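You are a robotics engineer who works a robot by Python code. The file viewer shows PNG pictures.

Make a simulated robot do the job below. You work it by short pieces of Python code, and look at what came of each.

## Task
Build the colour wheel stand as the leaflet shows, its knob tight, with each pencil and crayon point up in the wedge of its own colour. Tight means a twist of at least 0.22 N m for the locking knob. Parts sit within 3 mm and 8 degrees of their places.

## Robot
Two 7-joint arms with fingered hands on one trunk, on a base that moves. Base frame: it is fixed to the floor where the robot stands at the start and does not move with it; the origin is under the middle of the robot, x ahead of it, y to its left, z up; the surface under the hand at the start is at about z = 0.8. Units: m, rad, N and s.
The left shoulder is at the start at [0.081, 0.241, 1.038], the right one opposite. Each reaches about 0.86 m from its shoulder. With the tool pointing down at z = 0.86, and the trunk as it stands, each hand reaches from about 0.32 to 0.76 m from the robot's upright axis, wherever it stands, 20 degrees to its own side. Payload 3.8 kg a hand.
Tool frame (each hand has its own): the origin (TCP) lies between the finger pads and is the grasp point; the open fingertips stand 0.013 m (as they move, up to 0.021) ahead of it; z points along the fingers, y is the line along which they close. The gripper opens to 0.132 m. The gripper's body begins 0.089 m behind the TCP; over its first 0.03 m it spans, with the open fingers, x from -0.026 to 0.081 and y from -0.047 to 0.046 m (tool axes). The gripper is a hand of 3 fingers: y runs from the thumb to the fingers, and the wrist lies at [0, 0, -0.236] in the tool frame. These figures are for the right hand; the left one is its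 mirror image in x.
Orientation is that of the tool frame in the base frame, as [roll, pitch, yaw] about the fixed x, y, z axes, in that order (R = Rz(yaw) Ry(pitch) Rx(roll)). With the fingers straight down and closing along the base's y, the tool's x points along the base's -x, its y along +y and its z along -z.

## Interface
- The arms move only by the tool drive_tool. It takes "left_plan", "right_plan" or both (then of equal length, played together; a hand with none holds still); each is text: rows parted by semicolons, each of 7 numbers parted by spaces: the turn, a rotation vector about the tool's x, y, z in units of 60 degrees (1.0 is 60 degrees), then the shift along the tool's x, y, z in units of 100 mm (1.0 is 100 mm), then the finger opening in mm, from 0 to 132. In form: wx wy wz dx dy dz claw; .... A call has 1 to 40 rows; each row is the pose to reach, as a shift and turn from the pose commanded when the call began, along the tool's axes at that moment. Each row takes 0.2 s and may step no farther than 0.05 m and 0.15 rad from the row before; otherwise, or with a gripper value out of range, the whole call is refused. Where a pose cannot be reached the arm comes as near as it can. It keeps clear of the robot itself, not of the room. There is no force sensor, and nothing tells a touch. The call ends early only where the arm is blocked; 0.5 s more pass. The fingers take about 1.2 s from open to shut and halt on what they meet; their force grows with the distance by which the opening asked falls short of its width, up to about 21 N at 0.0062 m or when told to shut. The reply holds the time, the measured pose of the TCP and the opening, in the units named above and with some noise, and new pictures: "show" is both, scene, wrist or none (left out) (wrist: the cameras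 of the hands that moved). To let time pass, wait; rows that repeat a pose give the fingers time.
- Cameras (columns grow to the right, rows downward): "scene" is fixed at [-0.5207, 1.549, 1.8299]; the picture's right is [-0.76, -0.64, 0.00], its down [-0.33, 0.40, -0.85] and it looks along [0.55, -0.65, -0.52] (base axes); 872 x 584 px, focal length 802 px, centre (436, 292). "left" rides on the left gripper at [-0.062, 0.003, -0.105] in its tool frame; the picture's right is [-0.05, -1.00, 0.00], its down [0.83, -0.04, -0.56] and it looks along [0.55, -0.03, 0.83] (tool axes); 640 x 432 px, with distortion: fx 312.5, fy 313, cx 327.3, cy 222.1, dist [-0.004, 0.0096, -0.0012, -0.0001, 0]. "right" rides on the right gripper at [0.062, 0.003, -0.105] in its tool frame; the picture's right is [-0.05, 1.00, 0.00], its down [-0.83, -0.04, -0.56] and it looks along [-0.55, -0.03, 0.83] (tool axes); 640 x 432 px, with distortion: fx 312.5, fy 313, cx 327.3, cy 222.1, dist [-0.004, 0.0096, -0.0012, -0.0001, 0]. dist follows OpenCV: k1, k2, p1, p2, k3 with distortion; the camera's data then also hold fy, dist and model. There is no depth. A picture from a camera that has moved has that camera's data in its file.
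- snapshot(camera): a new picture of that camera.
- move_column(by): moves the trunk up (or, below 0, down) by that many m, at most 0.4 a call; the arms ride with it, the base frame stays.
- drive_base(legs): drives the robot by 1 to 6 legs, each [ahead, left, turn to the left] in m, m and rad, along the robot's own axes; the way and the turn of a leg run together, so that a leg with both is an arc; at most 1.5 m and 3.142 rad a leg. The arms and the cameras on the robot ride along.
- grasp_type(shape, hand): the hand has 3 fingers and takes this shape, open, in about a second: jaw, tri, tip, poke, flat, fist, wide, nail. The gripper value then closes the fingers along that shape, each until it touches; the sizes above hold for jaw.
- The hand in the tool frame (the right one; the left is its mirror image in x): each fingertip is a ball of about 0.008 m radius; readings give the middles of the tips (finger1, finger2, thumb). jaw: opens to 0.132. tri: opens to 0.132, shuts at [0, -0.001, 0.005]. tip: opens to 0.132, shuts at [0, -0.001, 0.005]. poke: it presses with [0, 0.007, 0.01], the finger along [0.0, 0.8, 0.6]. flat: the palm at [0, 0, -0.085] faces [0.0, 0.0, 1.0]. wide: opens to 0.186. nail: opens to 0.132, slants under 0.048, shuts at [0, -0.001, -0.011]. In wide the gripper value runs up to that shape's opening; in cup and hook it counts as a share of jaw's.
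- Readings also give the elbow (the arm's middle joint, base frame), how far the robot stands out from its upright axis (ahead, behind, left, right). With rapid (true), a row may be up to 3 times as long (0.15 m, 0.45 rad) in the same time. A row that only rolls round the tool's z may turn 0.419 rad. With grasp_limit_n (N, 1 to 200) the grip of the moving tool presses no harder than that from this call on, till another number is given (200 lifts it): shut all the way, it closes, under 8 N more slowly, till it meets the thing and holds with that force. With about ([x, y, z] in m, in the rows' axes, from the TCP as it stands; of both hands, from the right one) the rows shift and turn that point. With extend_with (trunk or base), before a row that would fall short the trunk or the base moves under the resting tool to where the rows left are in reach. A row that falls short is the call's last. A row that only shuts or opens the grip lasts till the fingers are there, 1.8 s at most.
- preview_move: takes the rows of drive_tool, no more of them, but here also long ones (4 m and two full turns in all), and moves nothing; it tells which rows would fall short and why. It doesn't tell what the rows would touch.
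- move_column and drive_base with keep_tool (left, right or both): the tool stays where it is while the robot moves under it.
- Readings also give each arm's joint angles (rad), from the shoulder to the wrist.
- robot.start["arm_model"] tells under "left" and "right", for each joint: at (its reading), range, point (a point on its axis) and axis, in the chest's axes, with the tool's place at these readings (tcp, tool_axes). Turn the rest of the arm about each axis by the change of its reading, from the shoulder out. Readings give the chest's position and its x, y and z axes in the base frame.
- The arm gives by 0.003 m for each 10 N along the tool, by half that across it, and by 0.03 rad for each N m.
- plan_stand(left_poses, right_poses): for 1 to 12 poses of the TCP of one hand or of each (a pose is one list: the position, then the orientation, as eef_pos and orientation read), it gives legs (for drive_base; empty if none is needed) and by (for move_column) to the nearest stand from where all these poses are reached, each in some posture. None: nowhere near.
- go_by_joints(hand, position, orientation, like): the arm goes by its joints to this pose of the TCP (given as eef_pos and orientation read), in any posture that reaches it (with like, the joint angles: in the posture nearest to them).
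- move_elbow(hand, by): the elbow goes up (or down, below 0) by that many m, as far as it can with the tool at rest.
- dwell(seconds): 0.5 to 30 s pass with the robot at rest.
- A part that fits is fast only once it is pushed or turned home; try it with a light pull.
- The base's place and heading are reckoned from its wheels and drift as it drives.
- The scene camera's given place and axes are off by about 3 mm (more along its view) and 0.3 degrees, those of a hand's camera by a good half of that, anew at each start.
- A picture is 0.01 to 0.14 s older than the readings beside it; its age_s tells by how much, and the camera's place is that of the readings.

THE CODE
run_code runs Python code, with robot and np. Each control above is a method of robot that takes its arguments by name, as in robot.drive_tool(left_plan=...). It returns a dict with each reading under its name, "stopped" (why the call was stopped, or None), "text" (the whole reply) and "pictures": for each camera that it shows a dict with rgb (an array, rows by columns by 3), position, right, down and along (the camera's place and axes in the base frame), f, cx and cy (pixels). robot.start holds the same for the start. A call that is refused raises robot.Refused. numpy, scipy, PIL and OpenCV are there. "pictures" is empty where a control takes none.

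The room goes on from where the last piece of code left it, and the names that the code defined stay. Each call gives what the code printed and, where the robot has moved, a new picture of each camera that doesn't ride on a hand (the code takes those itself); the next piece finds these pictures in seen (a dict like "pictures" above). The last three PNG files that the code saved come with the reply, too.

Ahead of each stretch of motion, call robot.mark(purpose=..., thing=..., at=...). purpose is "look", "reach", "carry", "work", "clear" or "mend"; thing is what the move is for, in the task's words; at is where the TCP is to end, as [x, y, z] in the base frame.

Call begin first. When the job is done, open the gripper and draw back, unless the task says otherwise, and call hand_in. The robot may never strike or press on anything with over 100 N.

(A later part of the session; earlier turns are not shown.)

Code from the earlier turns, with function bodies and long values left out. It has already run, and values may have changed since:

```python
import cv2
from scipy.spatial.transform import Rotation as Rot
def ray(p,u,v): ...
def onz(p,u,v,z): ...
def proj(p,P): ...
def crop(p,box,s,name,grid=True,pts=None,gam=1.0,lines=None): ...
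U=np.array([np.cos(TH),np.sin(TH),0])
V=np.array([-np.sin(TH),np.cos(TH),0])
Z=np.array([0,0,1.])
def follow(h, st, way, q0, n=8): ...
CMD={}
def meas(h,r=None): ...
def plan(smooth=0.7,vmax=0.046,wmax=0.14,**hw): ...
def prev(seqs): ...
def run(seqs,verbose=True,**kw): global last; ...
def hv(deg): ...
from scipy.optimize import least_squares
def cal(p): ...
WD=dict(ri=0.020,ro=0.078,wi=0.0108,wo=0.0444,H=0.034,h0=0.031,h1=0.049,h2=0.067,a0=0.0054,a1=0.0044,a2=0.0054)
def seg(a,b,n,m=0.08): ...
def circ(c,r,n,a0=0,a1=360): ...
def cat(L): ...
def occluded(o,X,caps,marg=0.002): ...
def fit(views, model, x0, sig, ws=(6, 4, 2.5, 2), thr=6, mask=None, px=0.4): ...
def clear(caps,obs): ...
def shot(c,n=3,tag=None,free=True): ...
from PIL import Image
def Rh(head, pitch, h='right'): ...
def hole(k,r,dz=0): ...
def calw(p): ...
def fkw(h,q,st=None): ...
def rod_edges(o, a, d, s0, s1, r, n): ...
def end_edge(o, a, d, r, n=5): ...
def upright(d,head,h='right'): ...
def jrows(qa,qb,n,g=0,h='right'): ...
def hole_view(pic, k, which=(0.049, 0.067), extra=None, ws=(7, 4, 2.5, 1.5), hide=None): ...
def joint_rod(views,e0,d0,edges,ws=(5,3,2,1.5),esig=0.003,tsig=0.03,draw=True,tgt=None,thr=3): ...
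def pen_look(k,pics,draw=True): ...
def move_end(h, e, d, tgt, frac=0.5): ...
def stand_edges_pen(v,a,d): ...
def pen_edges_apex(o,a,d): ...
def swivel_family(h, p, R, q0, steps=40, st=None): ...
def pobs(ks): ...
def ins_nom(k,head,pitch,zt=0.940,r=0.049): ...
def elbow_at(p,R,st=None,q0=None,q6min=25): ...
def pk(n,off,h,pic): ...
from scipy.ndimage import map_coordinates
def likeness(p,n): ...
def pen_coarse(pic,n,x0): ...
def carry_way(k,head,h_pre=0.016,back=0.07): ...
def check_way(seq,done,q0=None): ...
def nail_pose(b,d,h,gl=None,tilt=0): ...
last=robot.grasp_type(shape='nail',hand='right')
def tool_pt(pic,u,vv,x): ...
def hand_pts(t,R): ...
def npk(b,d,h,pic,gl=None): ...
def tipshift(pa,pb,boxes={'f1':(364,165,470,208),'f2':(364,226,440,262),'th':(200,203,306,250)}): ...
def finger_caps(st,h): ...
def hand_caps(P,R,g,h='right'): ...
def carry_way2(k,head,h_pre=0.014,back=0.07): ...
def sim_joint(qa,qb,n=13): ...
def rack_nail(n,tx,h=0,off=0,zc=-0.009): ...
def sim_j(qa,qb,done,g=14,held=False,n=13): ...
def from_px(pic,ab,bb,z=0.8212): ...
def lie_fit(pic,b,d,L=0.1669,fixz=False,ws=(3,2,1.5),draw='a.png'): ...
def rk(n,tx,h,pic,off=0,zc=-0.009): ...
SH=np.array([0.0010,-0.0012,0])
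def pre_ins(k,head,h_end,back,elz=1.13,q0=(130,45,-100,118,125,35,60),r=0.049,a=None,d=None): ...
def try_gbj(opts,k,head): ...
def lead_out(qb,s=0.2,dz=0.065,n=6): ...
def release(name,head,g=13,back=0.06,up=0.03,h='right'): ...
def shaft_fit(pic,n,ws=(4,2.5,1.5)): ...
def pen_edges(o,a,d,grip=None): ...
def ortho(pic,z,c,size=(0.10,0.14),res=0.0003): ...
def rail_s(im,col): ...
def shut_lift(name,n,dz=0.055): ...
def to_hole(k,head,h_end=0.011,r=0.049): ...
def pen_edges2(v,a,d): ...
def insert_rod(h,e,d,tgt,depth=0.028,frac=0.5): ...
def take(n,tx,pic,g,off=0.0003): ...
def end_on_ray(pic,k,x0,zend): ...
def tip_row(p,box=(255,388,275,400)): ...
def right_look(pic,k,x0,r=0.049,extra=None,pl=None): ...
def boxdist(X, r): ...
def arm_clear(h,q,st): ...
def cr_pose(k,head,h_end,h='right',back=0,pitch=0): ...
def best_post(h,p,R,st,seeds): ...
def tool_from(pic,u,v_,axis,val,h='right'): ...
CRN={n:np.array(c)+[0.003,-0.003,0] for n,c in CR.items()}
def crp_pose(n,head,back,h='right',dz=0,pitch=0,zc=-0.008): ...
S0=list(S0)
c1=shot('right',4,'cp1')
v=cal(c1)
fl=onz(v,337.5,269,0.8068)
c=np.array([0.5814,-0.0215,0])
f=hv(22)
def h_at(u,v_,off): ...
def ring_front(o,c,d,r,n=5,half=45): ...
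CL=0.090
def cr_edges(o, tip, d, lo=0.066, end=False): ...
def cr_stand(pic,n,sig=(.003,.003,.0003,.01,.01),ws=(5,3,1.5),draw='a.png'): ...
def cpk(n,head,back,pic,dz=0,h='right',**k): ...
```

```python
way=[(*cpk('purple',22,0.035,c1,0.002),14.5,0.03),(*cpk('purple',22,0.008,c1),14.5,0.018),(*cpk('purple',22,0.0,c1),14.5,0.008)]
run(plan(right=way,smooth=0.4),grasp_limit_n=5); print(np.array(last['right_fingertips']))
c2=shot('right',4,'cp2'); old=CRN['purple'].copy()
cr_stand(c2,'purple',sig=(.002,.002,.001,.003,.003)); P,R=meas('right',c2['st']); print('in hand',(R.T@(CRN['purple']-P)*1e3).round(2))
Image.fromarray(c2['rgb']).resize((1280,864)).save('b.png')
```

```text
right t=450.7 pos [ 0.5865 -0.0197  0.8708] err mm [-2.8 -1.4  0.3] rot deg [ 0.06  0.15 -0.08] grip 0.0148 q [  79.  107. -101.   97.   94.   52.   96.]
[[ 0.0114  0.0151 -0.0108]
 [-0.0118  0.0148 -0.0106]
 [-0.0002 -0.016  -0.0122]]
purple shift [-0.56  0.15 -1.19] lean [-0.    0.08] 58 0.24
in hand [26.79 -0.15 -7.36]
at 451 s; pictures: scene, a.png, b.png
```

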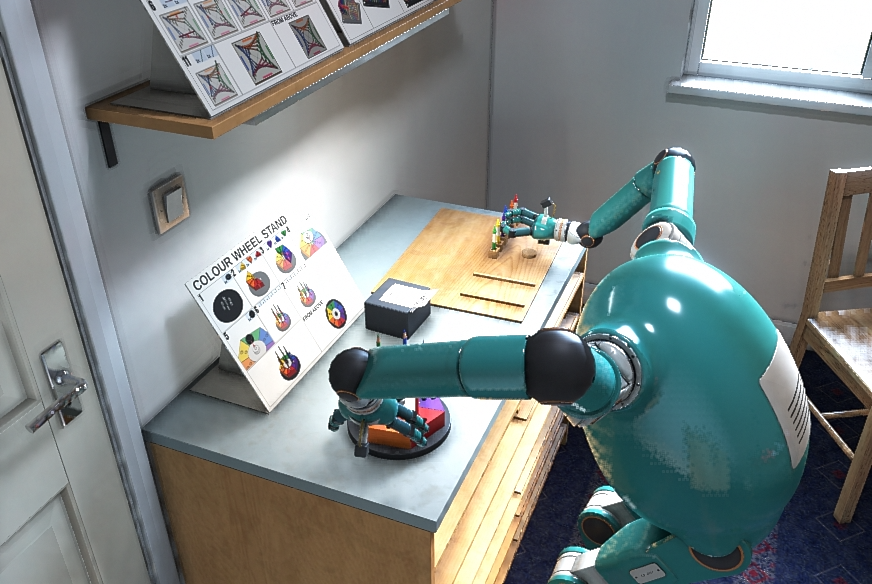

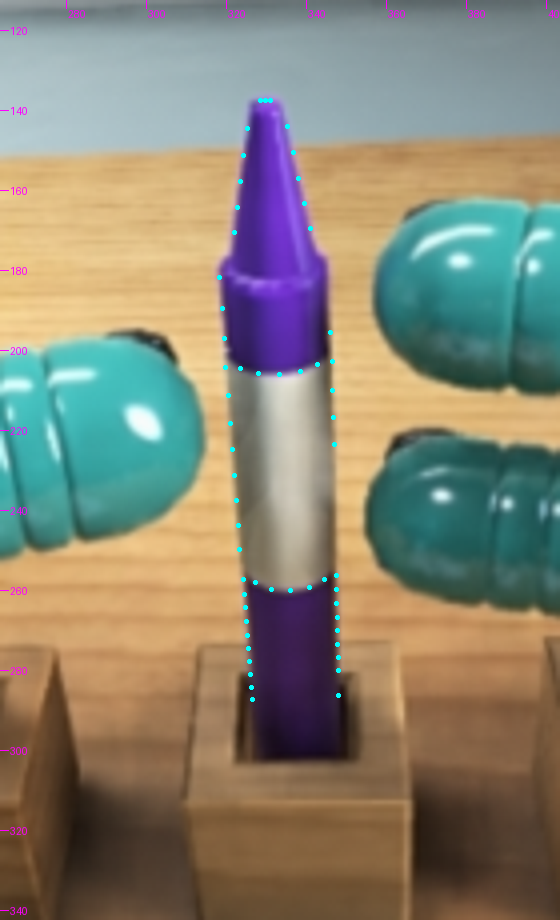

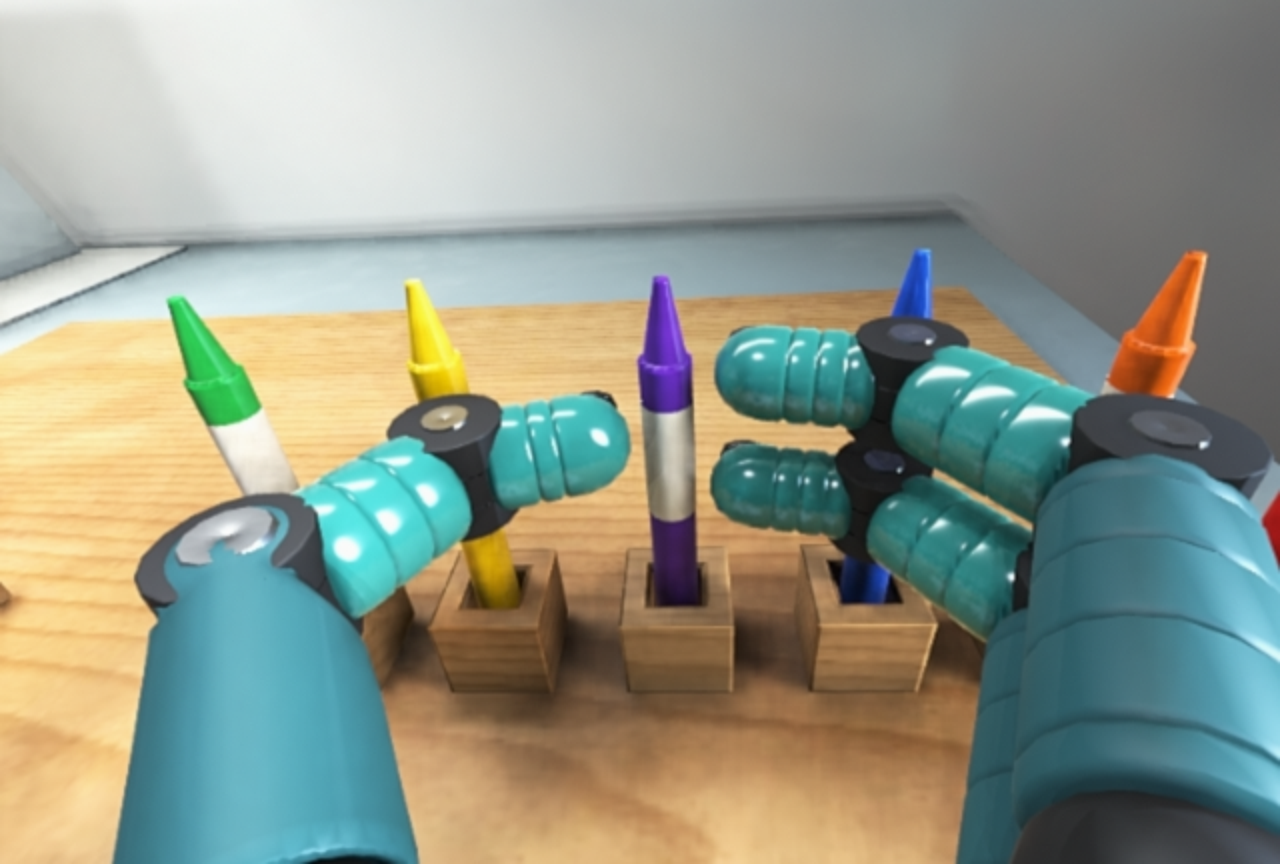

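```python
def cr_inhand(pic,x0,h='right',sig=(.002,.002,.002,.05,.05),ws=(4,2.5,1.5),draw='a.png',end=True):
    v=cal(pic); P,R=meas(h,pic['st']); o=v['position']; sx=1 if h=='right' else -1
    def ad(x):
        d=np.array([sx*np.cos(x[4])*np.cos(x[3]),np.sin(x[3]),-np.sin(x[4])*np.cos(x[3])]); return np.array([0,x[1],x[2]])+d*x[0],d
    def m(x,k,xr): t,d=ad(x); return cr_edges(o,P+R@t,R@d,0.087,end)
    st=dict(v['st']); v=dict(v); v.pop('st')
    T=np.array(st[h+'_fingertips']); balls=[(P+R@(t+[0,0.0012*(h=='right'),-0.002]),P+R@(t+[0,np.sign(t[1])*0.02,-0.01]),0.0088) for t in T]
    x,inf=fit([v],m,x0,sig,ws=ws,thr=3,mask=lambda k,X,x: ~occluded(o,X,balls,0.0))
    t,d=ad(x); a=t-d*CL
    print('crayon in hand: tip %.1f y %.2f z %.2f yaw %.2f pitch %.2f'%(x[0]*1e3,x[1]*1e3,x[2]*1e3,np.degrees(x[3]),np.degrees(x[4])),'end',(a*1e3).round(1),inf['n'],inf['rms'])
    if draw:
        c=proj(v,P+R@(t-d*0.036))[0].round().astype(int); crop(pic,(c[0]-70,c[1]-115,c[0]+70,c[1]+125),4,draw,pts=proj(v,m(x,0,x)[0])[inf['M'][0][2]])
    return a,d,x
p0,R0_,_=CMD['right']; p0=p0-Z*0.0025
robot.mark(purpose='carry',thing='purple crayon',at=[float(x) for x in cr_pose(4,92,-0.016)[0]])
run({'right':[(p0,R0_,14.5),(p0,R0_,0),(p0,R0_,0)]+[(p0+Z*z-hv(22)*b,R0_,0) for z,b in ((0.004,0),(0.013,0),(0.024,0),(0.034,0.002),(0.042,0.012))]},grasp_limit_n=5)
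print(np.array(last['right_fingertips']))
c3=shot('right',3,'cp3'); ca,cd,cx=cr_inhand(c3,[0.0293,0,-0.007,0,0]); Image.fromarray(c3['rgb']).resize((1280,864)).save('b.png')
```

```text
right t=453.0 pos [ 0.5782 -0.0221  0.9107] err mm [0.1 0.7 0.7] rot deg [0.03 0.04 0.09] grip 0.0047 q [ 80. 114. -98. 102.  92.  48.  98.]
[[ 0.0127  0.0089 -0.0111]
 [-0.0121  0.0092 -0.0112]
 [-0.0007 -0.0106 -0.0138]]
crayon in hand: tip 29.2 y -0.45 z -7.23 yaw -2.12 pitch 0.74 end [-60.8   1.8  -6.4] 54 0.26
at 453 s; pictures: scene, a.png, b.png
```

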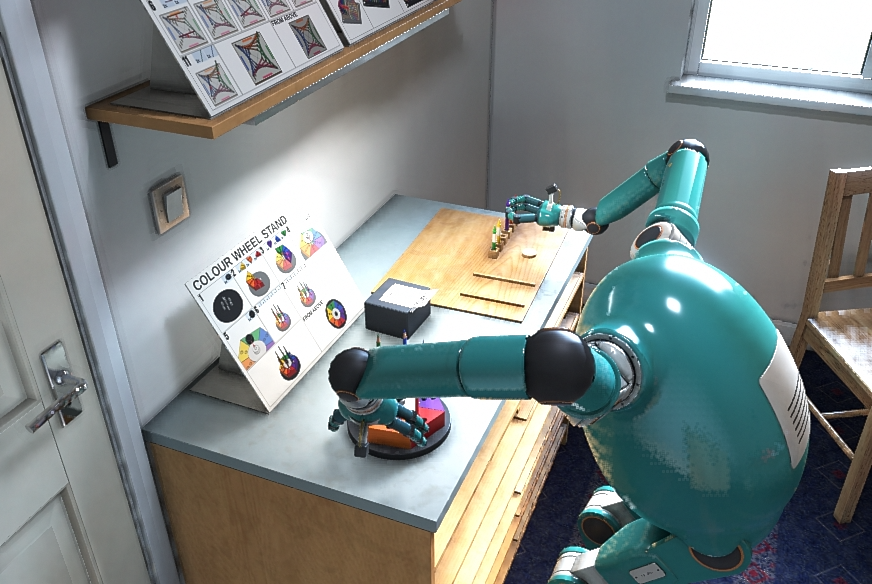

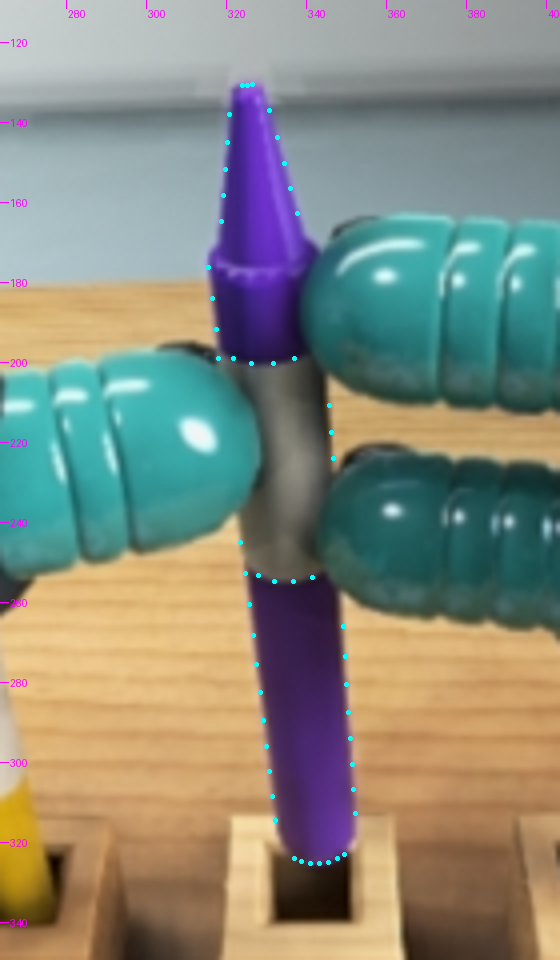

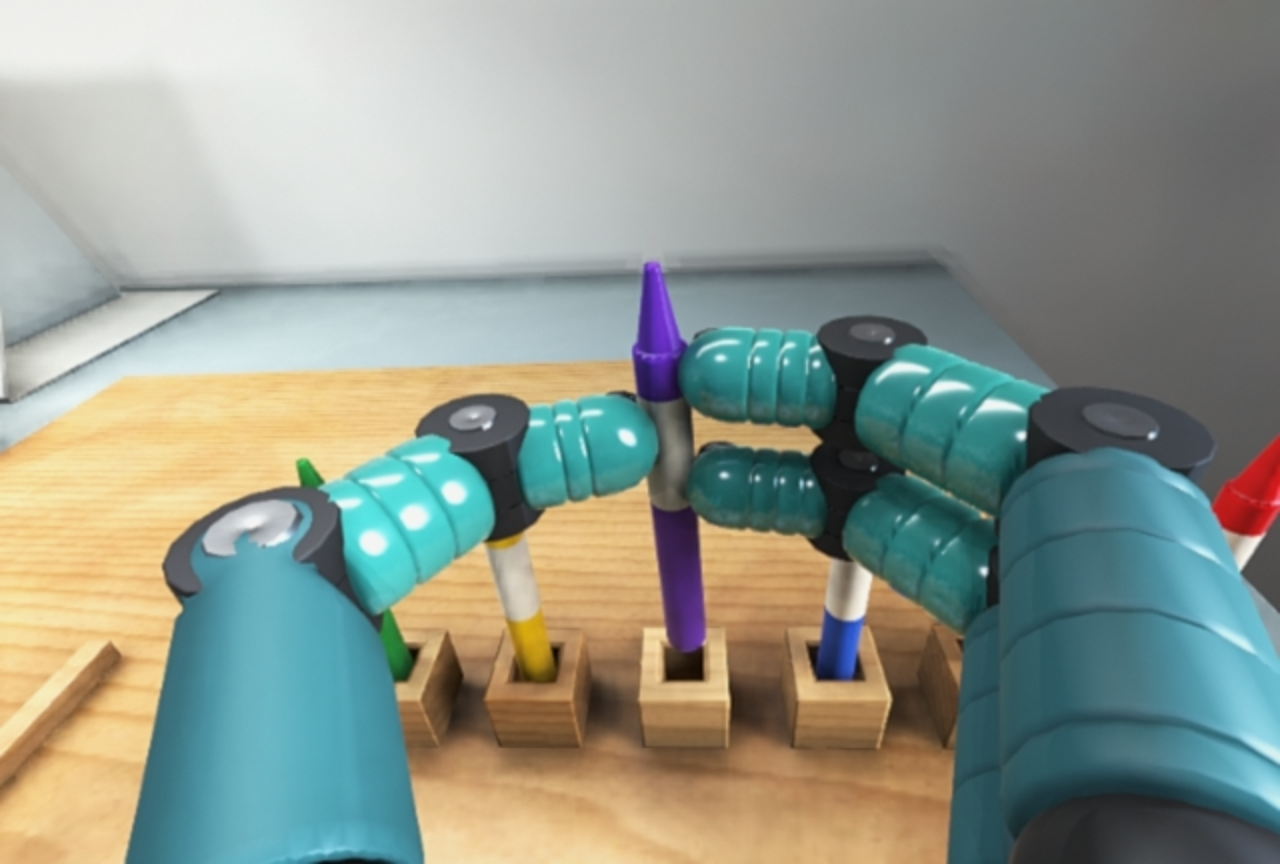

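```python
def cins(k,h_end,back,head,h='right'):
    R=upright(cd,head,h); return hole(k,0.067,h_end)-hv(head)*back-R@ca+(SH if h=='right' else 0),R
def cobs(ks): return [(hole(k,0.067,0),hole(k,0.067,0.06),0.0055) for k in ks]
def check_c(seq,done_c,h='right',st=None,step=2,g=5):
    st=st or list(last['robot x, y, heading'])
    out=follow(h,st,[(s[0],s[1]) for s in seq[h]],np.array(last[h+'_joint angles']),n=2)
    for i,(s,o) in enumerate(zip(seq[h],out)):
        if i%step and i<len(out)-3: continue
        e=s[0]+s[1]@ca; caps=hand_caps(s[0],s[1],g,h)
        print(s[0].round(3),'end',e.round(3),np.degrees(o[0]).round(0),'el',o[3].round(2),'m %.2f'%o[1],'hand %.0f'%(clear(caps,pobs(range(6))+cobs(done_c))[0]*1e3),'box %.3f leaf %.3f'%arm_clear(h,o[0],st))
p0,R0_,_=CMD['right']
way=[(p0-hv(22)*0.045+Z*0.025,R0_,0,0.035),(np.array([0.455,0.25,0.975]),Rh(52,0),0),(*cins(4,0.035,0.05,92),0),(*cins(4,0.012,0.004,92),0,0.025)]
seq=plan(right=way); prev(seq); check_c(seq,[])
```

```text
rows 21 | every row is in reach
right fingertips at the last pose, as now bent (base frame): [[0.271, 0.628, 0.938], [0.271, 0.627, 0.914], [0.251, 0.625, 0.927]]
code270:10: UserWarning: Gimbal lock detected. Setting third angle to zero since it is not possible to uniquely determine all angles.
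  e=s[0]+s[1]@ca; caps=hand_caps(s[0],s[1],g,h)
[ 0.572 -0.025  0.914] end [ 0.566 -0.029  0.853] [ 74. 114. -93. 103.  93.  50.  98.] el [ 0.15 -0.13  1.13] m 0.57 hand 652 box 0.376 leaf 9.000
[ 0.533 -0.015  0.936] end [ 0.528 -0.02   0.875] [ 66. 122. -87. 111.  91.  53.  99.] el [ 0.13 -0.13  1.16] m 0.44 hand 636 box 0.377 leaf 9.000
[0.507 0.066 0.95 ] end [0.502 0.061 0.889] [ 63. 124. -81. 121.  89.  51.  96.] el [ 0.12 -0.12  1.18] m 0.40 hand 560 box 0.318 leaf 9.000
[0.482 0.153 0.962] end [0.479 0.148 0.901] [ 64. 122. -74. 129.  90.  45.  91.] el [ 0.13 -0.12  1.17] m 0.25 hand 480 box 0.256 leaf 9.000
[0.456 0.24  0.972] end [0.453 0.234 0.911] [ 64. 117. -65. 136.  94.  37.  84.] el [ 0.15 -0.12  1.15] m 0.14 hand 398 box 0.200 leaf 9.000
[0.415 0.322 0.97 ] end [0.413 0.315 0.909] [ 54. 107. -48. 140. 103.  28.  71.] el [ 0.18 -0.12  1.11] m 0.06 hand 316 box 0.165 leaf 9.000
[0.37  0.401 0.964] end [0.369 0.394 0.903] [ 62.  91. -49. 143. 127.  18.  41.] el [ 0.23 -0.11  1.03] m 0.02 hand 238 box 0.155 leaf 0.328
[0.325 0.481 0.958] end [0.324 0.474 0.897] [ 97.  79. -86. 142. 129.  26.  38.] el [ 0.31 -0.04  1.05] m 0.02 hand 163 box 0.157 leaf 0.329
[0.282 0.56  0.952] end [0.281 0.552 0.891] [110.  62. -97. 136. 130.  31.  40.] el [0.36 0.06 1.06] m 0.10 hand 89 box 0.162 leaf 0.329
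[0.262 0.618 0.937] end [0.262 0.61  0.876] [113.  50. -99. 128. 130.  33.  42.] el [0.37 0.13 1.05] m 0.24 hand 31 box 0.168 leaf 0.317
[0.262 0.633 0.929] end [0.261 0.626 0.869] [113.  46. -99. 126. 130.  33.  43.] el [0.38 0.14 1.05] m 0.30 hand 16 box 0.169 leaf 0.309
[0.261 0.638 0.927] end [0.261 0.631 0.866] [113.  45. -99. 125. 130.  34.  43.] el [0.38 0.15 1.05] m 0.33 hand 11 box 0.169 leaf 0.307
at 453 s; pictures: scene
```

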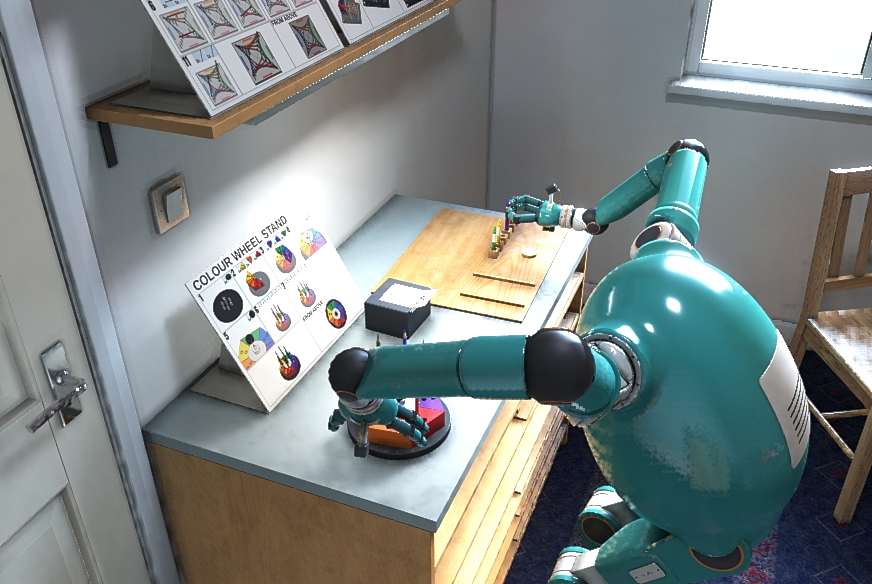

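```python
import warnings; warnings.filterwarnings('ignore')
way=[(p0-hv(22)*0.045+Z*0.025,R0_,0,0.035),(np.array([0.46,0.24,0.965]),Rh(62,0),0),(np.array([0.35,0.47,0.958]),Rh(88,0),0),(*cins(4,0.03,0.04,94),0),(*cins(4,0.010,0.003,94),0,0.025)]
seq=plan(right=way); prev(seq); check_c(seq,[])
```

```text
rows 21 | every row is in reach
right fingertips at the last pose, as now bent (base frame): [[0.271, 0.629, 0.936], [0.271, 0.629, 0.912], [0.251, 0.626, 0.925]]
[ 0.572 -0.025  0.914] end [ 0.567 -0.029  0.853] [ 74. 114. -93. 103.  93.  50.  98.] el [ 0.15 -0.13  1.13] m 0.57 hand 652 box 0.376 leaf 9.000
[ 0.534 -0.016  0.935] end [ 0.529 -0.02   0.874] [ 65. 121. -87. 110.  90.  53. 101.] el [ 0.13 -0.13  1.16] m 0.45 hand 637 box 0.379 leaf 9.000
[0.508 0.064 0.946] end [0.504 0.059 0.885] [ 62. 122. -80. 117.  82.  52. 102.] el [ 0.13 -0.12  1.17] m 0.43 hand 566 box 0.323 leaf 9.000
[0.484 0.151 0.955] end [0.481 0.145 0.895] [ 61. 120. -72. 122.  74.  47. 105.] el [ 0.14 -0.12  1.16] m 0.38 hand 491 box 0.261 leaf 9.000
[0.459 0.237 0.963] end [0.457 0.231 0.902] [ 62. 114. -63. 126.  67.  39. 109.] el [ 0.16 -0.12  1.14] m 0.32 hand 408 box 0.200 leaf 9.000
[0.422 0.32  0.963] end [0.421 0.313 0.902] [ 63. 104. -57. 130.  63.  28. 109.] el [ 0.19 -0.12  1.1 ] m 0.24 hand 326 box 0.152 leaf 9.000
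[0.383 0.402 0.96 ] end [0.383 0.395 0.899] [ 71.  91. -58. 132.  58.  17. 110.] el [ 0.24 -0.1   1.05] m 0.20 hand 246 box 0.127 leaf 0.301
[0.341 0.482 0.956] end [0.342 0.475 0.896] [ 77.  76. -60. 132.  63.   6. 102.] el [ 0.29 -0.05  0.99] m 0.21 hand 164 box 0.127 leaf 0.301
[0.293 0.557 0.949] end [0.294 0.55  0.888] [ 66.  50. -44. 131.  60. -18.  95.] el [0.29 0.03 0.87] m 0.22 hand 89 box 0.144 leaf 0.312
[0.264 0.619 0.935] end [0.264 0.611 0.875] [ 65.  34. -45. 126.  53. -28.  93.] el [0.28 0.11 0.82] m 0.29 hand 30 box 0.162 leaf 0.311
[0.262 0.634 0.927] end [0.262 0.627 0.867] [ 64.  30. -45. 123.  52. -28.  91.] el [0.27 0.13 0.81] m 0.34 hand 14 box 0.164 leaf 0.305
[0.261 0.639 0.925] end [0.261 0.632 0.864] [ 64.  28. -45. 122.  53. -29.  89.] el [0.27 0.13 0.8 ] m 0.37 hand 9 box 0.164 leaf 0.303
at 453 s; pictures: scene
```

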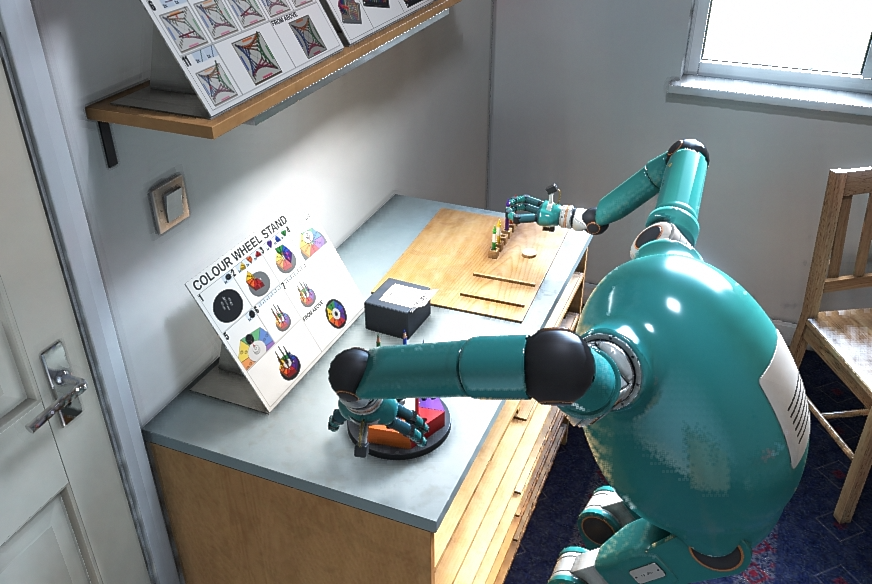

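```python
def jpath(h,qa,qb,pa,Ra,pb,Rb,n=8,g=0,bump=0.0,st=None,level=True):
    # way points along the joint line, end errors blended in; the hand is kept level
    out=[]; ea=pa-fkw(h,qa,st)[0]; eb=pb-fkw(h,qb,st)[0]
    for s in np.linspace(0,1,n+1)[1:-1]:
        t,R,_=fkw(h,qa+(qb-qa)*s,st)
        if level: R=Rh(np.degrees(np.arctan2(R[1,2],R[0,2])),0,h)
        out.append((t+ea*(1-s)+eb*s+Z*bump*np.sin(np.pi*s),R,g))
    return out+[(pb,Rb,g)]
def post(h,p,R,q0,elz,st=None):
    fam=swivel_family(h,p,R,np.radians(q0),steps=20,st=st); return min(fam,key=lambda o:abs(o[1][2]-elz))[0]
pA=p0-hv(22)*0.05+Z*0.02; qA=follow('right',S0,[(pA,R0_)],np.array(last['right_joint angles']))[-1][0]
pB,RB=cins(4,0.03,0.04,92); qB=post('right',pB,RB,(120,50,-104,128,128,38,50),1.10); print(np.degrees(qA).round(0),np.degrees(qB).round(0))
way=[(pA,R0_,0,0.035)]+jpath('right',qA,qB,pA,R0_,pB,RB,6,bump=0.01)+[(*cins(4,0.010,0.003,92),0,0.025)]
seq=plan(right=way); prev(seq); check_c(seq,[])
```

```text
[ 62. 121. -86. 108.  92.  56. 101.] [ 121.   51. -108.  131.  125.   38.   51.]
rows 23 | every row is in reach
right fingertips at the last pose, as now bent (base frame): [[0.271, 0.629, 0.936], [0.271, 0.628, 0.912], [0.251, 0.626, 0.925]]
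[ 0.572 -0.025  0.913] end [ 0.566 -0.029  0.852] [ 74. 114. -93. 103.  93.  50.  98.] el [ 0.15 -0.13  1.13] m 0.57 hand 653 box 0.376 leaf 9.000
[ 0.54  -0.021  0.922] end [ 0.535 -0.025  0.862] [ 65. 119. -87. 109.  93.  53.  98.] el [ 0.13 -0.13  1.15] m 0.49 hand 641 box 0.378 leaf 9.000
[0.551 0.055 0.903] end [0.546 0.05  0.842] [ 63. 113. -80. 114.  98.  50.  87.] el [ 0.16 -0.13  1.13] m 0.53 hand 575 box 0.307 leaf 9.000
[0.556 0.143 0.894] end [0.551 0.138 0.833] [ 63. 105. -73. 117. 103.  44.  75.] el [ 0.19 -0.12  1.1 ] m 0.47 hand 498 box 0.227 leaf 9.000
[0.548 0.231 0.894] end [0.544 0.225 0.834] [ 65.  97. -68. 120. 110.  37.  63.] el [ 0.21 -0.11  1.06] m 0.41 hand 421 box 0.151 leaf 9.000
[0.528 0.317 0.902] end [0.525 0.311 0.842] [ 70.  89. -67. 123. 118.  32.  51.] el [ 0.24 -0.1   1.03] m 0.37 hand 342 box 0.082 leaf 9.000
[0.493 0.397 0.915] end [0.491 0.39  0.854] [ 81.  82. -74. 126. 125.  30.  42.] el [ 0.28 -0.07  1.02] m 0.32 hand 265 box 0.048 leaf 0.219
[0.444 0.469 0.928] end [0.443 0.463 0.867] [ 94.  75. -84. 128. 129.  31.  39.] el [ 0.31 -0.02  1.03] m 0.28 hand 186 box 0.063 leaf 0.236
[0.382 0.532 0.939] end [0.382 0.525 0.878] [104.  67. -92. 129. 130.  32.  39.] el [0.34 0.02 1.05] m 0.26 hand 113 box 0.091 leaf 0.265
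[0.308 0.578 0.943] end [0.308 0.571 0.882] [110.  59. -97. 131. 130.  32.  41.] el [0.36 0.07 1.05] m 0.23 hand 69 box 0.138 leaf 0.301
[0.264 0.619 0.935] end [0.263 0.612 0.874] [113.  49. -99. 128. 130.  33.  42.] el [0.38 0.13 1.05] m 0.26 hand 29 box 0.167 leaf 0.314
[0.262 0.634 0.927] end [0.261 0.627 0.867] [113.  46. -99. 125. 130.  33.  42.] el [0.38 0.14 1.05] m 0.30 hand 14 box 0.168 leaf 0.308
[0.261 0.639 0.925] end [0.261 0.632 0.864] [113.  45. -99. 124. 130.  33.  42.] el [0.38 0.15 1.04] m 0.33 hand 10 box 0.169 leaf 0.306
at 453 s; pictures: scene
```

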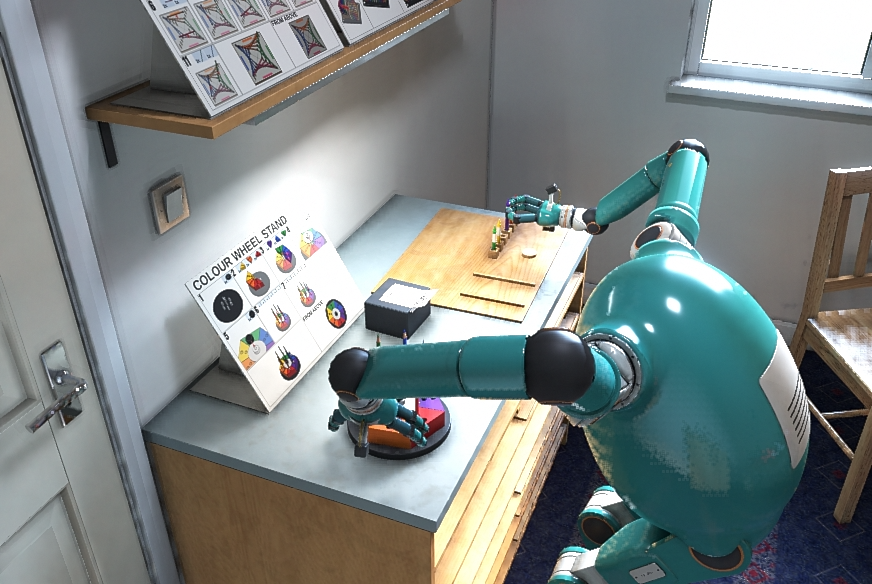

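```python
def obst_clear(caps):
    pts=np.array([np.r_[a+(b-a)*f,r] for a,b,r in caps for f in (0,.33,.67,1)]); X,r=pts[:,:3],pts[:,3]; u,v_,z=X@U,X@V,X[:,2]
    db=np.linalg.norm(np.maximum(0,np.stack([np.abs(u-0.646)-0.054,np.abs(v_-0.247)-0.061,z-0.887],1)),axis=1)-r
    dn=np.linalg.norm(np.maximum(0,np.stack([np.abs(u-0.575)-0.03,np.abs(v_-0.25)-0.04,np.abs(z-0.89)-0.013],1)),axis=1)-r
    return min(db.min(),dn.min())
def summary(seq,h='right',st=None,q0=None,held=True,g=5,crs=(),skip=0):
    st=st or list(last['robot x, y, heading'])
    out=follow(h,st,[(s[0],s[1]) for s in seq[h]],np.array(last[h+'_joint angles']) if q0 is None else q0,n=2); ob=9; cc=9
    for i,s in enumerate(seq[h]):
        caps=hand_caps(s[0],s[1],g,h)+([(s[0]+s[1]@ca,s[0]+s[1]@(ca+cd*0.09),0.005)] if held else []); ob=min(ob,obst_clear(caps))
        if crs and i>=skip: cc=min(cc,clear(caps,[(CRN[n]-Z*0.09,CRN[n],0.005) for n in crs])[0])
    Q=np.degrees([o[0] for o in out])
    print('rows',len(out),'min|q6| %.0f'%np.abs(Q[:,5]).min(),'margin %.2f'%min(o[1] for o in out),'err %.4f'%max(o[2] for o in out),'min elbow %.2f'%min(o[3][2] for o in out),'end',Q[-1].round(0),'box %.3f crayons %.3f'%(ob,cc)); return out
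for v1,h1,v2,h2 in [((0.47,0.22,0.955),50,(0.385,0.42,0.955),72),((0.48,0.22,0.955),48,(0.39,0.43,0.965),70),((0.47,0.22,0.945),52,(0.375,0.42,0.945),75),((0.485,0.2,0.96),45,(0.40,0.43,0.975),68)]:
    way=[(p0-hv(22)*0.05+Z*0.02,R0_,0,0.035),(np.array(v1),Rh(h1,0),0),(np.array(v2),Rh(h2,0),0),(*cins(4,0.03,0.04,92),0),(*cins(4,0.010,0.003,92),0,0.025)]
    summary(plan(right=way),crs=['green','yellow'],skip=2)
```

```text
rows 21 min|q6| 18 margin 0.09 err 0.0000 min elbow 1.03 end [113.  45. -99. 124. 130.  33.  42.] box 0.044 crayons 0.040
rows 22 min|q6| 21 margin 0.08 err 0.0000 min elbow 1.04 end [113.  45. -99. 124. 130.  33.  42.] box 0.037 crayons 0.035
rows 21 min|q6| 15 margin 0.11 err 0.0000 min elbow 1.01 end [113.  45. -99. 124. 130.  33.  42.] box 0.045 crayons 0.040
rows 22 min|q6| 23 margin 0.07 err 0.0000 min elbow 1.04 end [113.  45. -99. 124. 130.  33.  42.] box 0.032 crayons 0.035
at 453 s; pictures: none, as the robot has not moved
```

```python
way=[(p0-hv(22)*0.05+Z*0.02,R0_,0,0.035),(np.array([0.48,0.22,0.955]),Rh(48,0),0),(np.array([0.39,0.43,0.965]),Rh(70,0),0),(*cins(4,0.03,0.04,92),0),(*cins(4,0.008,0.003,92),0,0.022)]
run(plan(right=way)); print(last['right_elbow'],np.array(last['right_fingertips']))
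pr=shot('right',3,'cp4'); pl=shot('left',3,'cp4')
ca,cd,cx=cr_inhand(pr,cx,draw='a.png'); crop(pl,(220,180,320,340),6,'b.png',gam=0.7); crop(pr,(200,100,500,432),3,'c.png')
```

```text
right t=457.7 pos [0.2618 0.6393 0.924 ] err mm [0.5 0.1 1.3] rot deg [ 0.15 -0.15  0.15] grip 0.004 q [109.  46. -95. 124. 131.  30.  39.]
[0.373, 0.1403, 1.0263] [[ 0.0127  0.0089 -0.0111]
 [-0.0129  0.009  -0.0107]
 [ 0.0001 -0.0122 -0.0119]]
crayon in hand: tip 29.3 y -0.47 z -5.78 yaw -1.26 pitch 2.10 end [-60.6   0.9  -3.6] 53 0.56
at 458 s; pictures: scene, a.png, b.png, c.png
```

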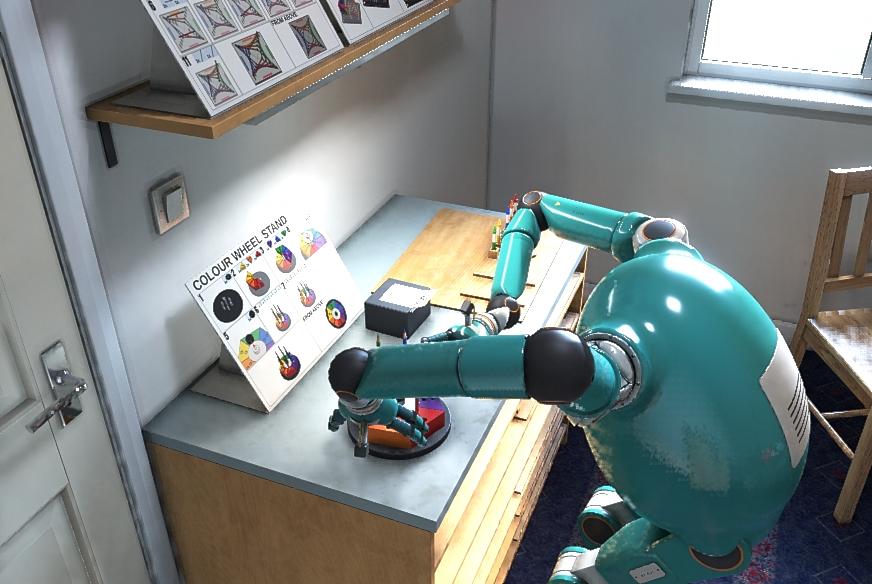

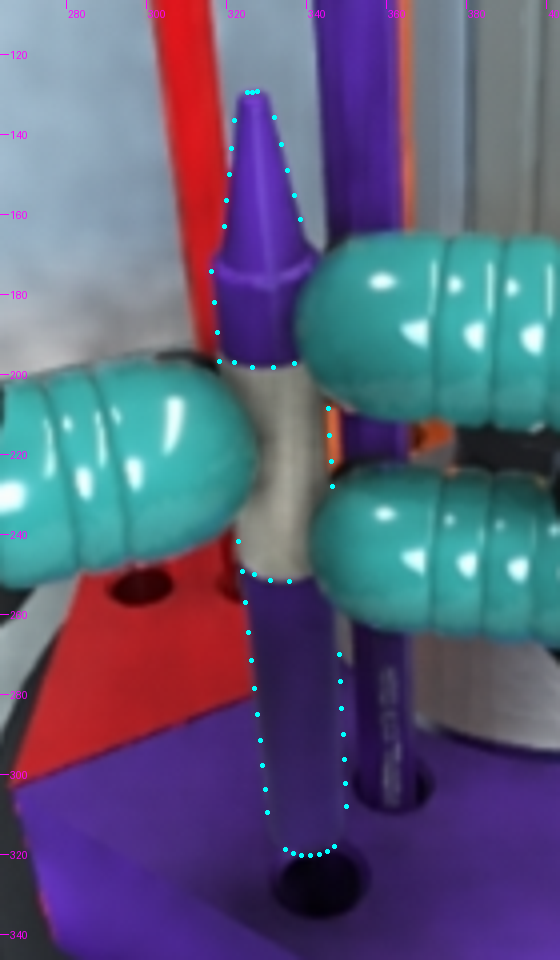

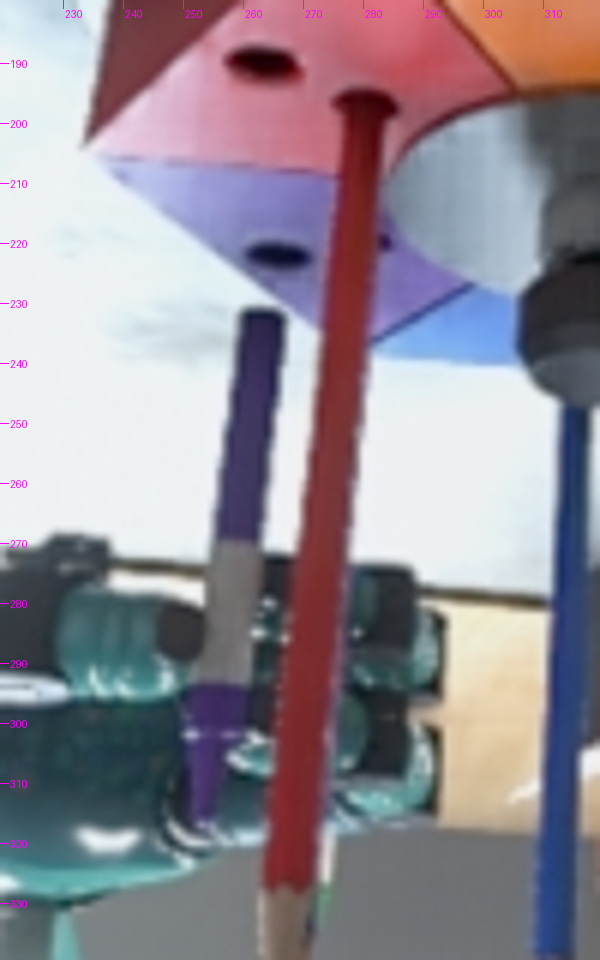

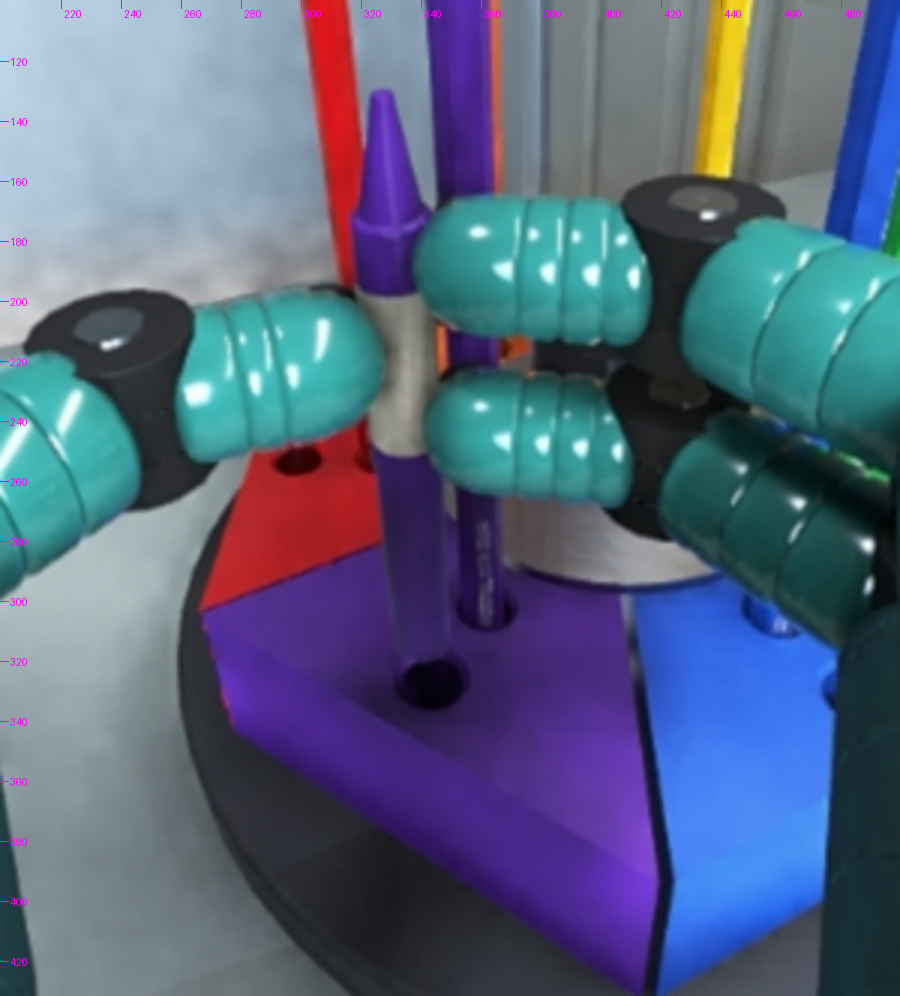

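```python
def bore_view(pic,k,hide=None,r=0.067,rad=0.00515,dz=-0.0014,shift0=None,it=(6,4,2.5)):
    v=calw(pic); v=dict(v); v.pop('st',None); o0=v['position'].copy()
    if shift0 is not None: v['position']=o0-shift0
    G=cv2.GaussianBlur(np.sqrt(pic['rgb'].astype(np.float32).max(2)),(0,0),0.6); X,_=circ(hole(k,r,dz),rad,36)
    for w in it:
        o=v['position']; keep=np.ones(len(X),bool) if not hide else ~occluded(o,X,hide,0.0008)
        uv=proj(v,X); c=proj(v,hole(k,r,dz))[0]; tn=np.roll(uv,-1,0)-np.roll(uv,1,0); n=np.stack([tn[:,1],-tn[:,0]],1); n/=np.linalg.norm(n,axis=1)[:,None]; n*=np.sign(((uv-c)*n).sum(1))[:,None]
        s=np.arange(-w,w+0.01,0.25); prof=map_coordinates(G,[(uv[:,1,None]+n[:,1,None]*s),(uv[:,0,None]+n[:,0,None]*s)],order=1); g=np.gradient(prof,axis=1)
        j=g.argmax(1); off=s[j]; wt=np.clip(g.max(1)/np.percentile(g.max(1)[keep],80),0,1)*keep*(j>0)*(j<len(s)-1)
        sol=least_squares(lambda x: np.r_[wt*(n@x[:2]+x[2]-off),x[2]*1.5],np.zeros(3),loss='soft_l1',f_scale=0.4); du=sol.x[:2]
        dist=np.linalg.norm(hole(k,r)-o); J=np.stack([(proj(v,hole(k,r,dz)+a*1e-3)[0]-c)*1e3 for a in np.eye(3)],1)
        v['position']=o-np.linalg.pinv(J)@du
    v['shift']=o0-v['position']; v['holepts']=proj(v,X)[wt>0.3]; v['hfit']=(int((wt>0.3).sum()),round(float(np.sqrt(np.mean(sol.fun**2))),2),round(float(sol.x[2]),2)); return v
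def cr_edges_e(v,e,d): return cr_edges(v['position'],e+d*CL,d,0.087,True)
def cr_look(k,pics,h='right',sh0=None):
    P,R=meas(h,pics[0]['st']); e0,d0=P+R@ca,R@cd; sh0=sh0 or [None]*len(pics)
    s0=sh0[0] if sh0[0] is not None else 0
    views=[bore_view(p,k,hide=[(e0-s0+d0*0.004,e0-s0+d0*0.08,0.0048)],shift0=s) for p,s in zip(pics,sh0)]; e0=e0-views[0]['shift']
    print('predicted',((e0-hole(k,0.067))*1e3).round(2),np.degrees(d0[:2]).round(2),'cam height',[round(float(v['position'][2]),4) for v in views])
    return joint_rod(views,e0,d0,cr_edges_e,tgt=hole(k,0.067),ws=(3,2,1.5))
SHR=np.array([0.001,-0.0012,-0.0018])
e,d=cr_look(4,[pr,pl],sh0=[SHR,None])
```

```text
predicted [-0.83 -0.16 10.48] [ 0.8  -1.41] cam height [0.9862, 1.0051]
end-hole mm [-0.94 -0.51 10.81] lean deg [ 0.91 -1.62] 142 0.68 | shifts [array([ 0.9, -0.9, -1.6]), array([-0.8, -1.1,  1.4])] [(36, 0.46, -0.18), (36, 0.26, -0.06)]
at 458 s; pictures: t.png, a.png
```

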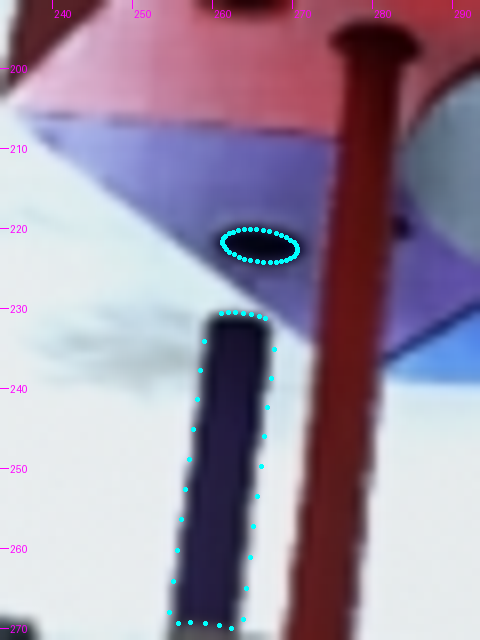

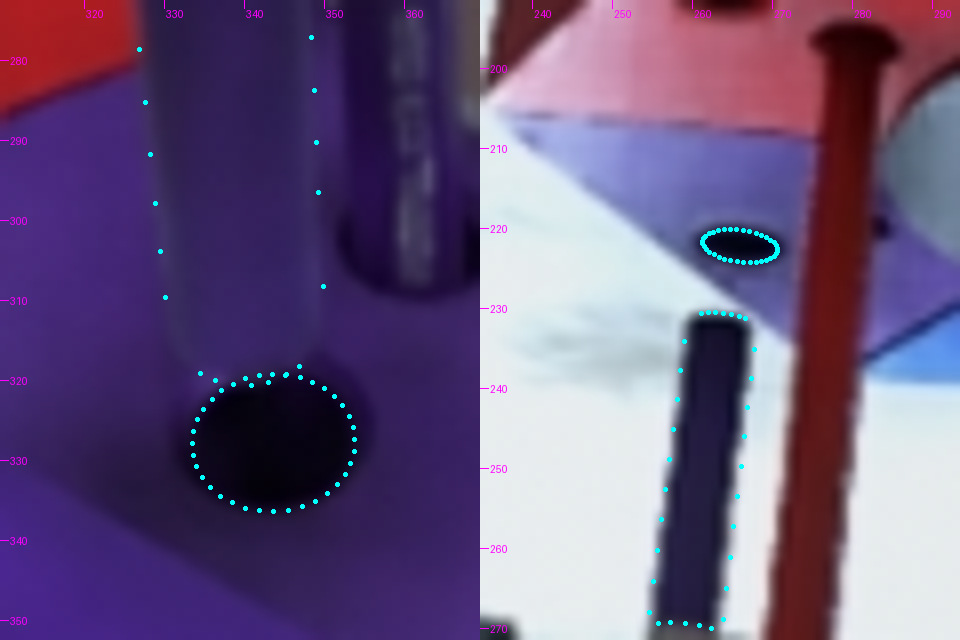

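```python
e=hole(4,0.067)+[-0.0009,-0.0002,0.0103]
p1_,R1_=move_end('right',e,d,hole(4,0.067),0.8)
run({'right':[(p1_+Z*z,R1_,0) for z in (0.006,0.003,0.001,-0.002,-0.006)]})
pr=shot('right',3,'cp5',free=False); pl=shot('left',3,'cp5')
_=cr_inhand(pr,cx,draw='a.png',end=False); crop(pl,(220,180,320,340),6,'b.png',gam=0.7)
```

```text
right t=459.1 pos [0.262  0.6405 0.9053] err mm [ 0.5 -0.2 -1. ] rot deg [ 0.01 -0.    0.12] grip 0.0027 q [108.  45. -96. 123. 131.  30.  38.]
crayon in hand: tip 29.4 y -0.68 z -6.57 yaw -1.47 pitch 3.38 end [-60.5   0.9  -3. ] 45 0.47
at 459 s; pictures: scene, a.png, b.png
```

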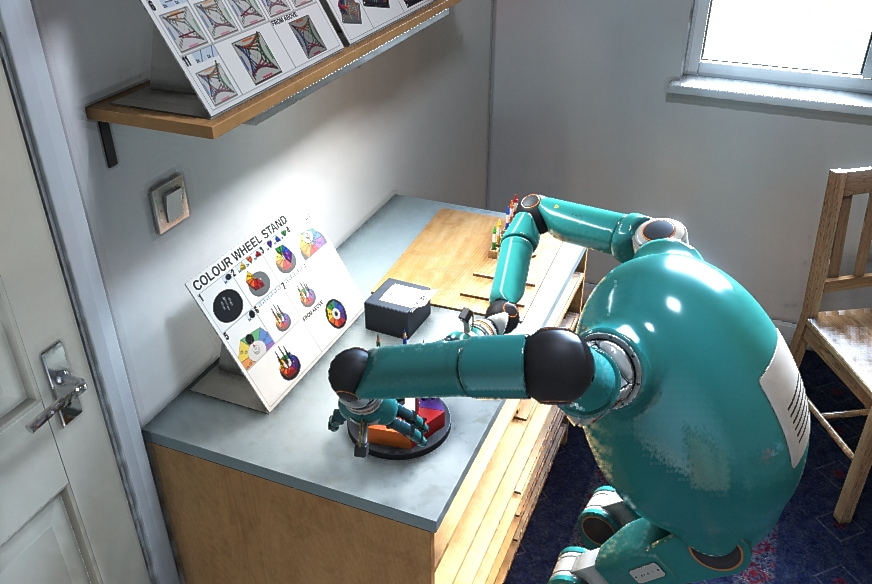

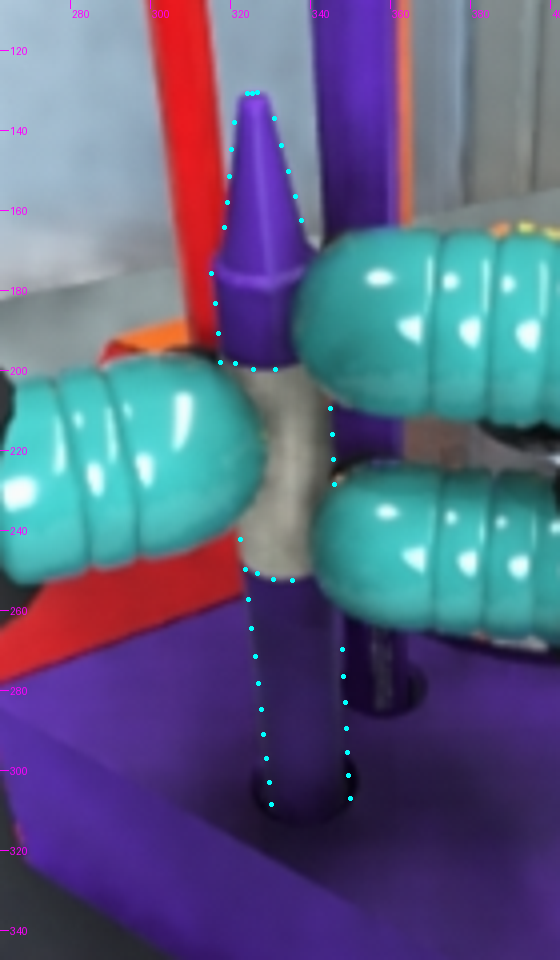

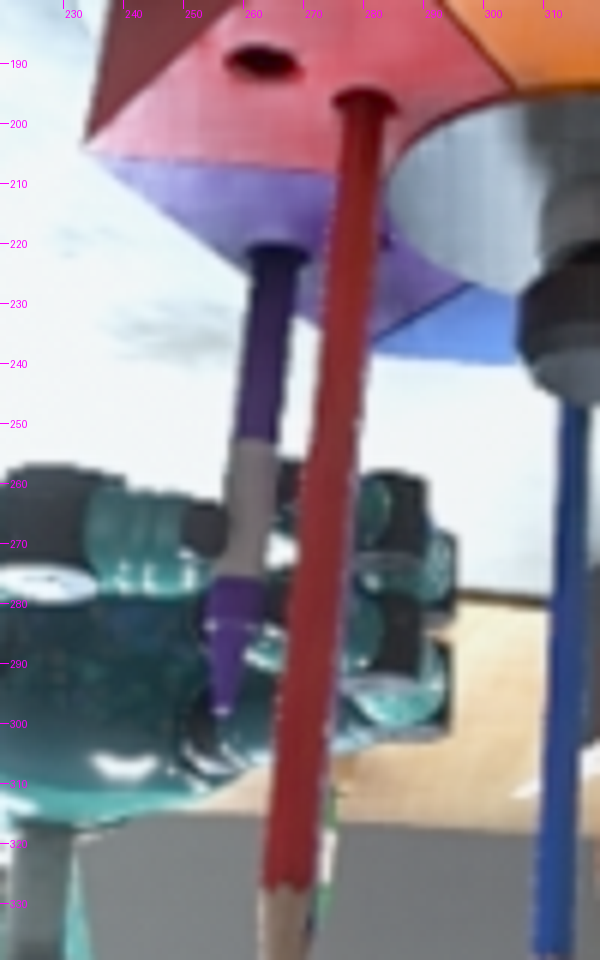

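```python
def finish(name,head,more=0.011,g=16,back=0.045,up=0.03,h='right'):
    p0,R0_,_=CMD[h]; run({h:[(p0-Z*more*s,R0_,0) for s in (0.5,1)]},verbose=False); release(name,head,g,back,up,h)
finish('purple crayon',92)
pr=shot('right',3,'cp6'); pl=shot('left',3,'cp6')
crop(pr,(200,0,500,432),2.2,'a.png'); crop(pl,(220,180,320,340),6,'b.png',gam=0.7)
vl=calw(pl); print([ (round(hh,3),proj(vl,hole(4,0.067,hh))[0].round(1)) for hh in (0.05,0.055,0.06,0.065,0.07)])
```

```text
right t=462.1 pos [0.2629 0.5951 0.9243] err mm [-0.1 -0.7 -1. ] rot deg [-0.07 -0.02  0.12] grip 0.015 q [109.  54. -97. 131. 129.  29.  39.]
[(0.05, array([261.7, 264.9])), (0.055, array([261.2, 269.6])), (0.06, array([260.6, 274.3])), (0.065, array([260., 279.])), (0.07, array([259.4, 283.8]))]
at 462 s; pictures: scene, a.png, b.png
```

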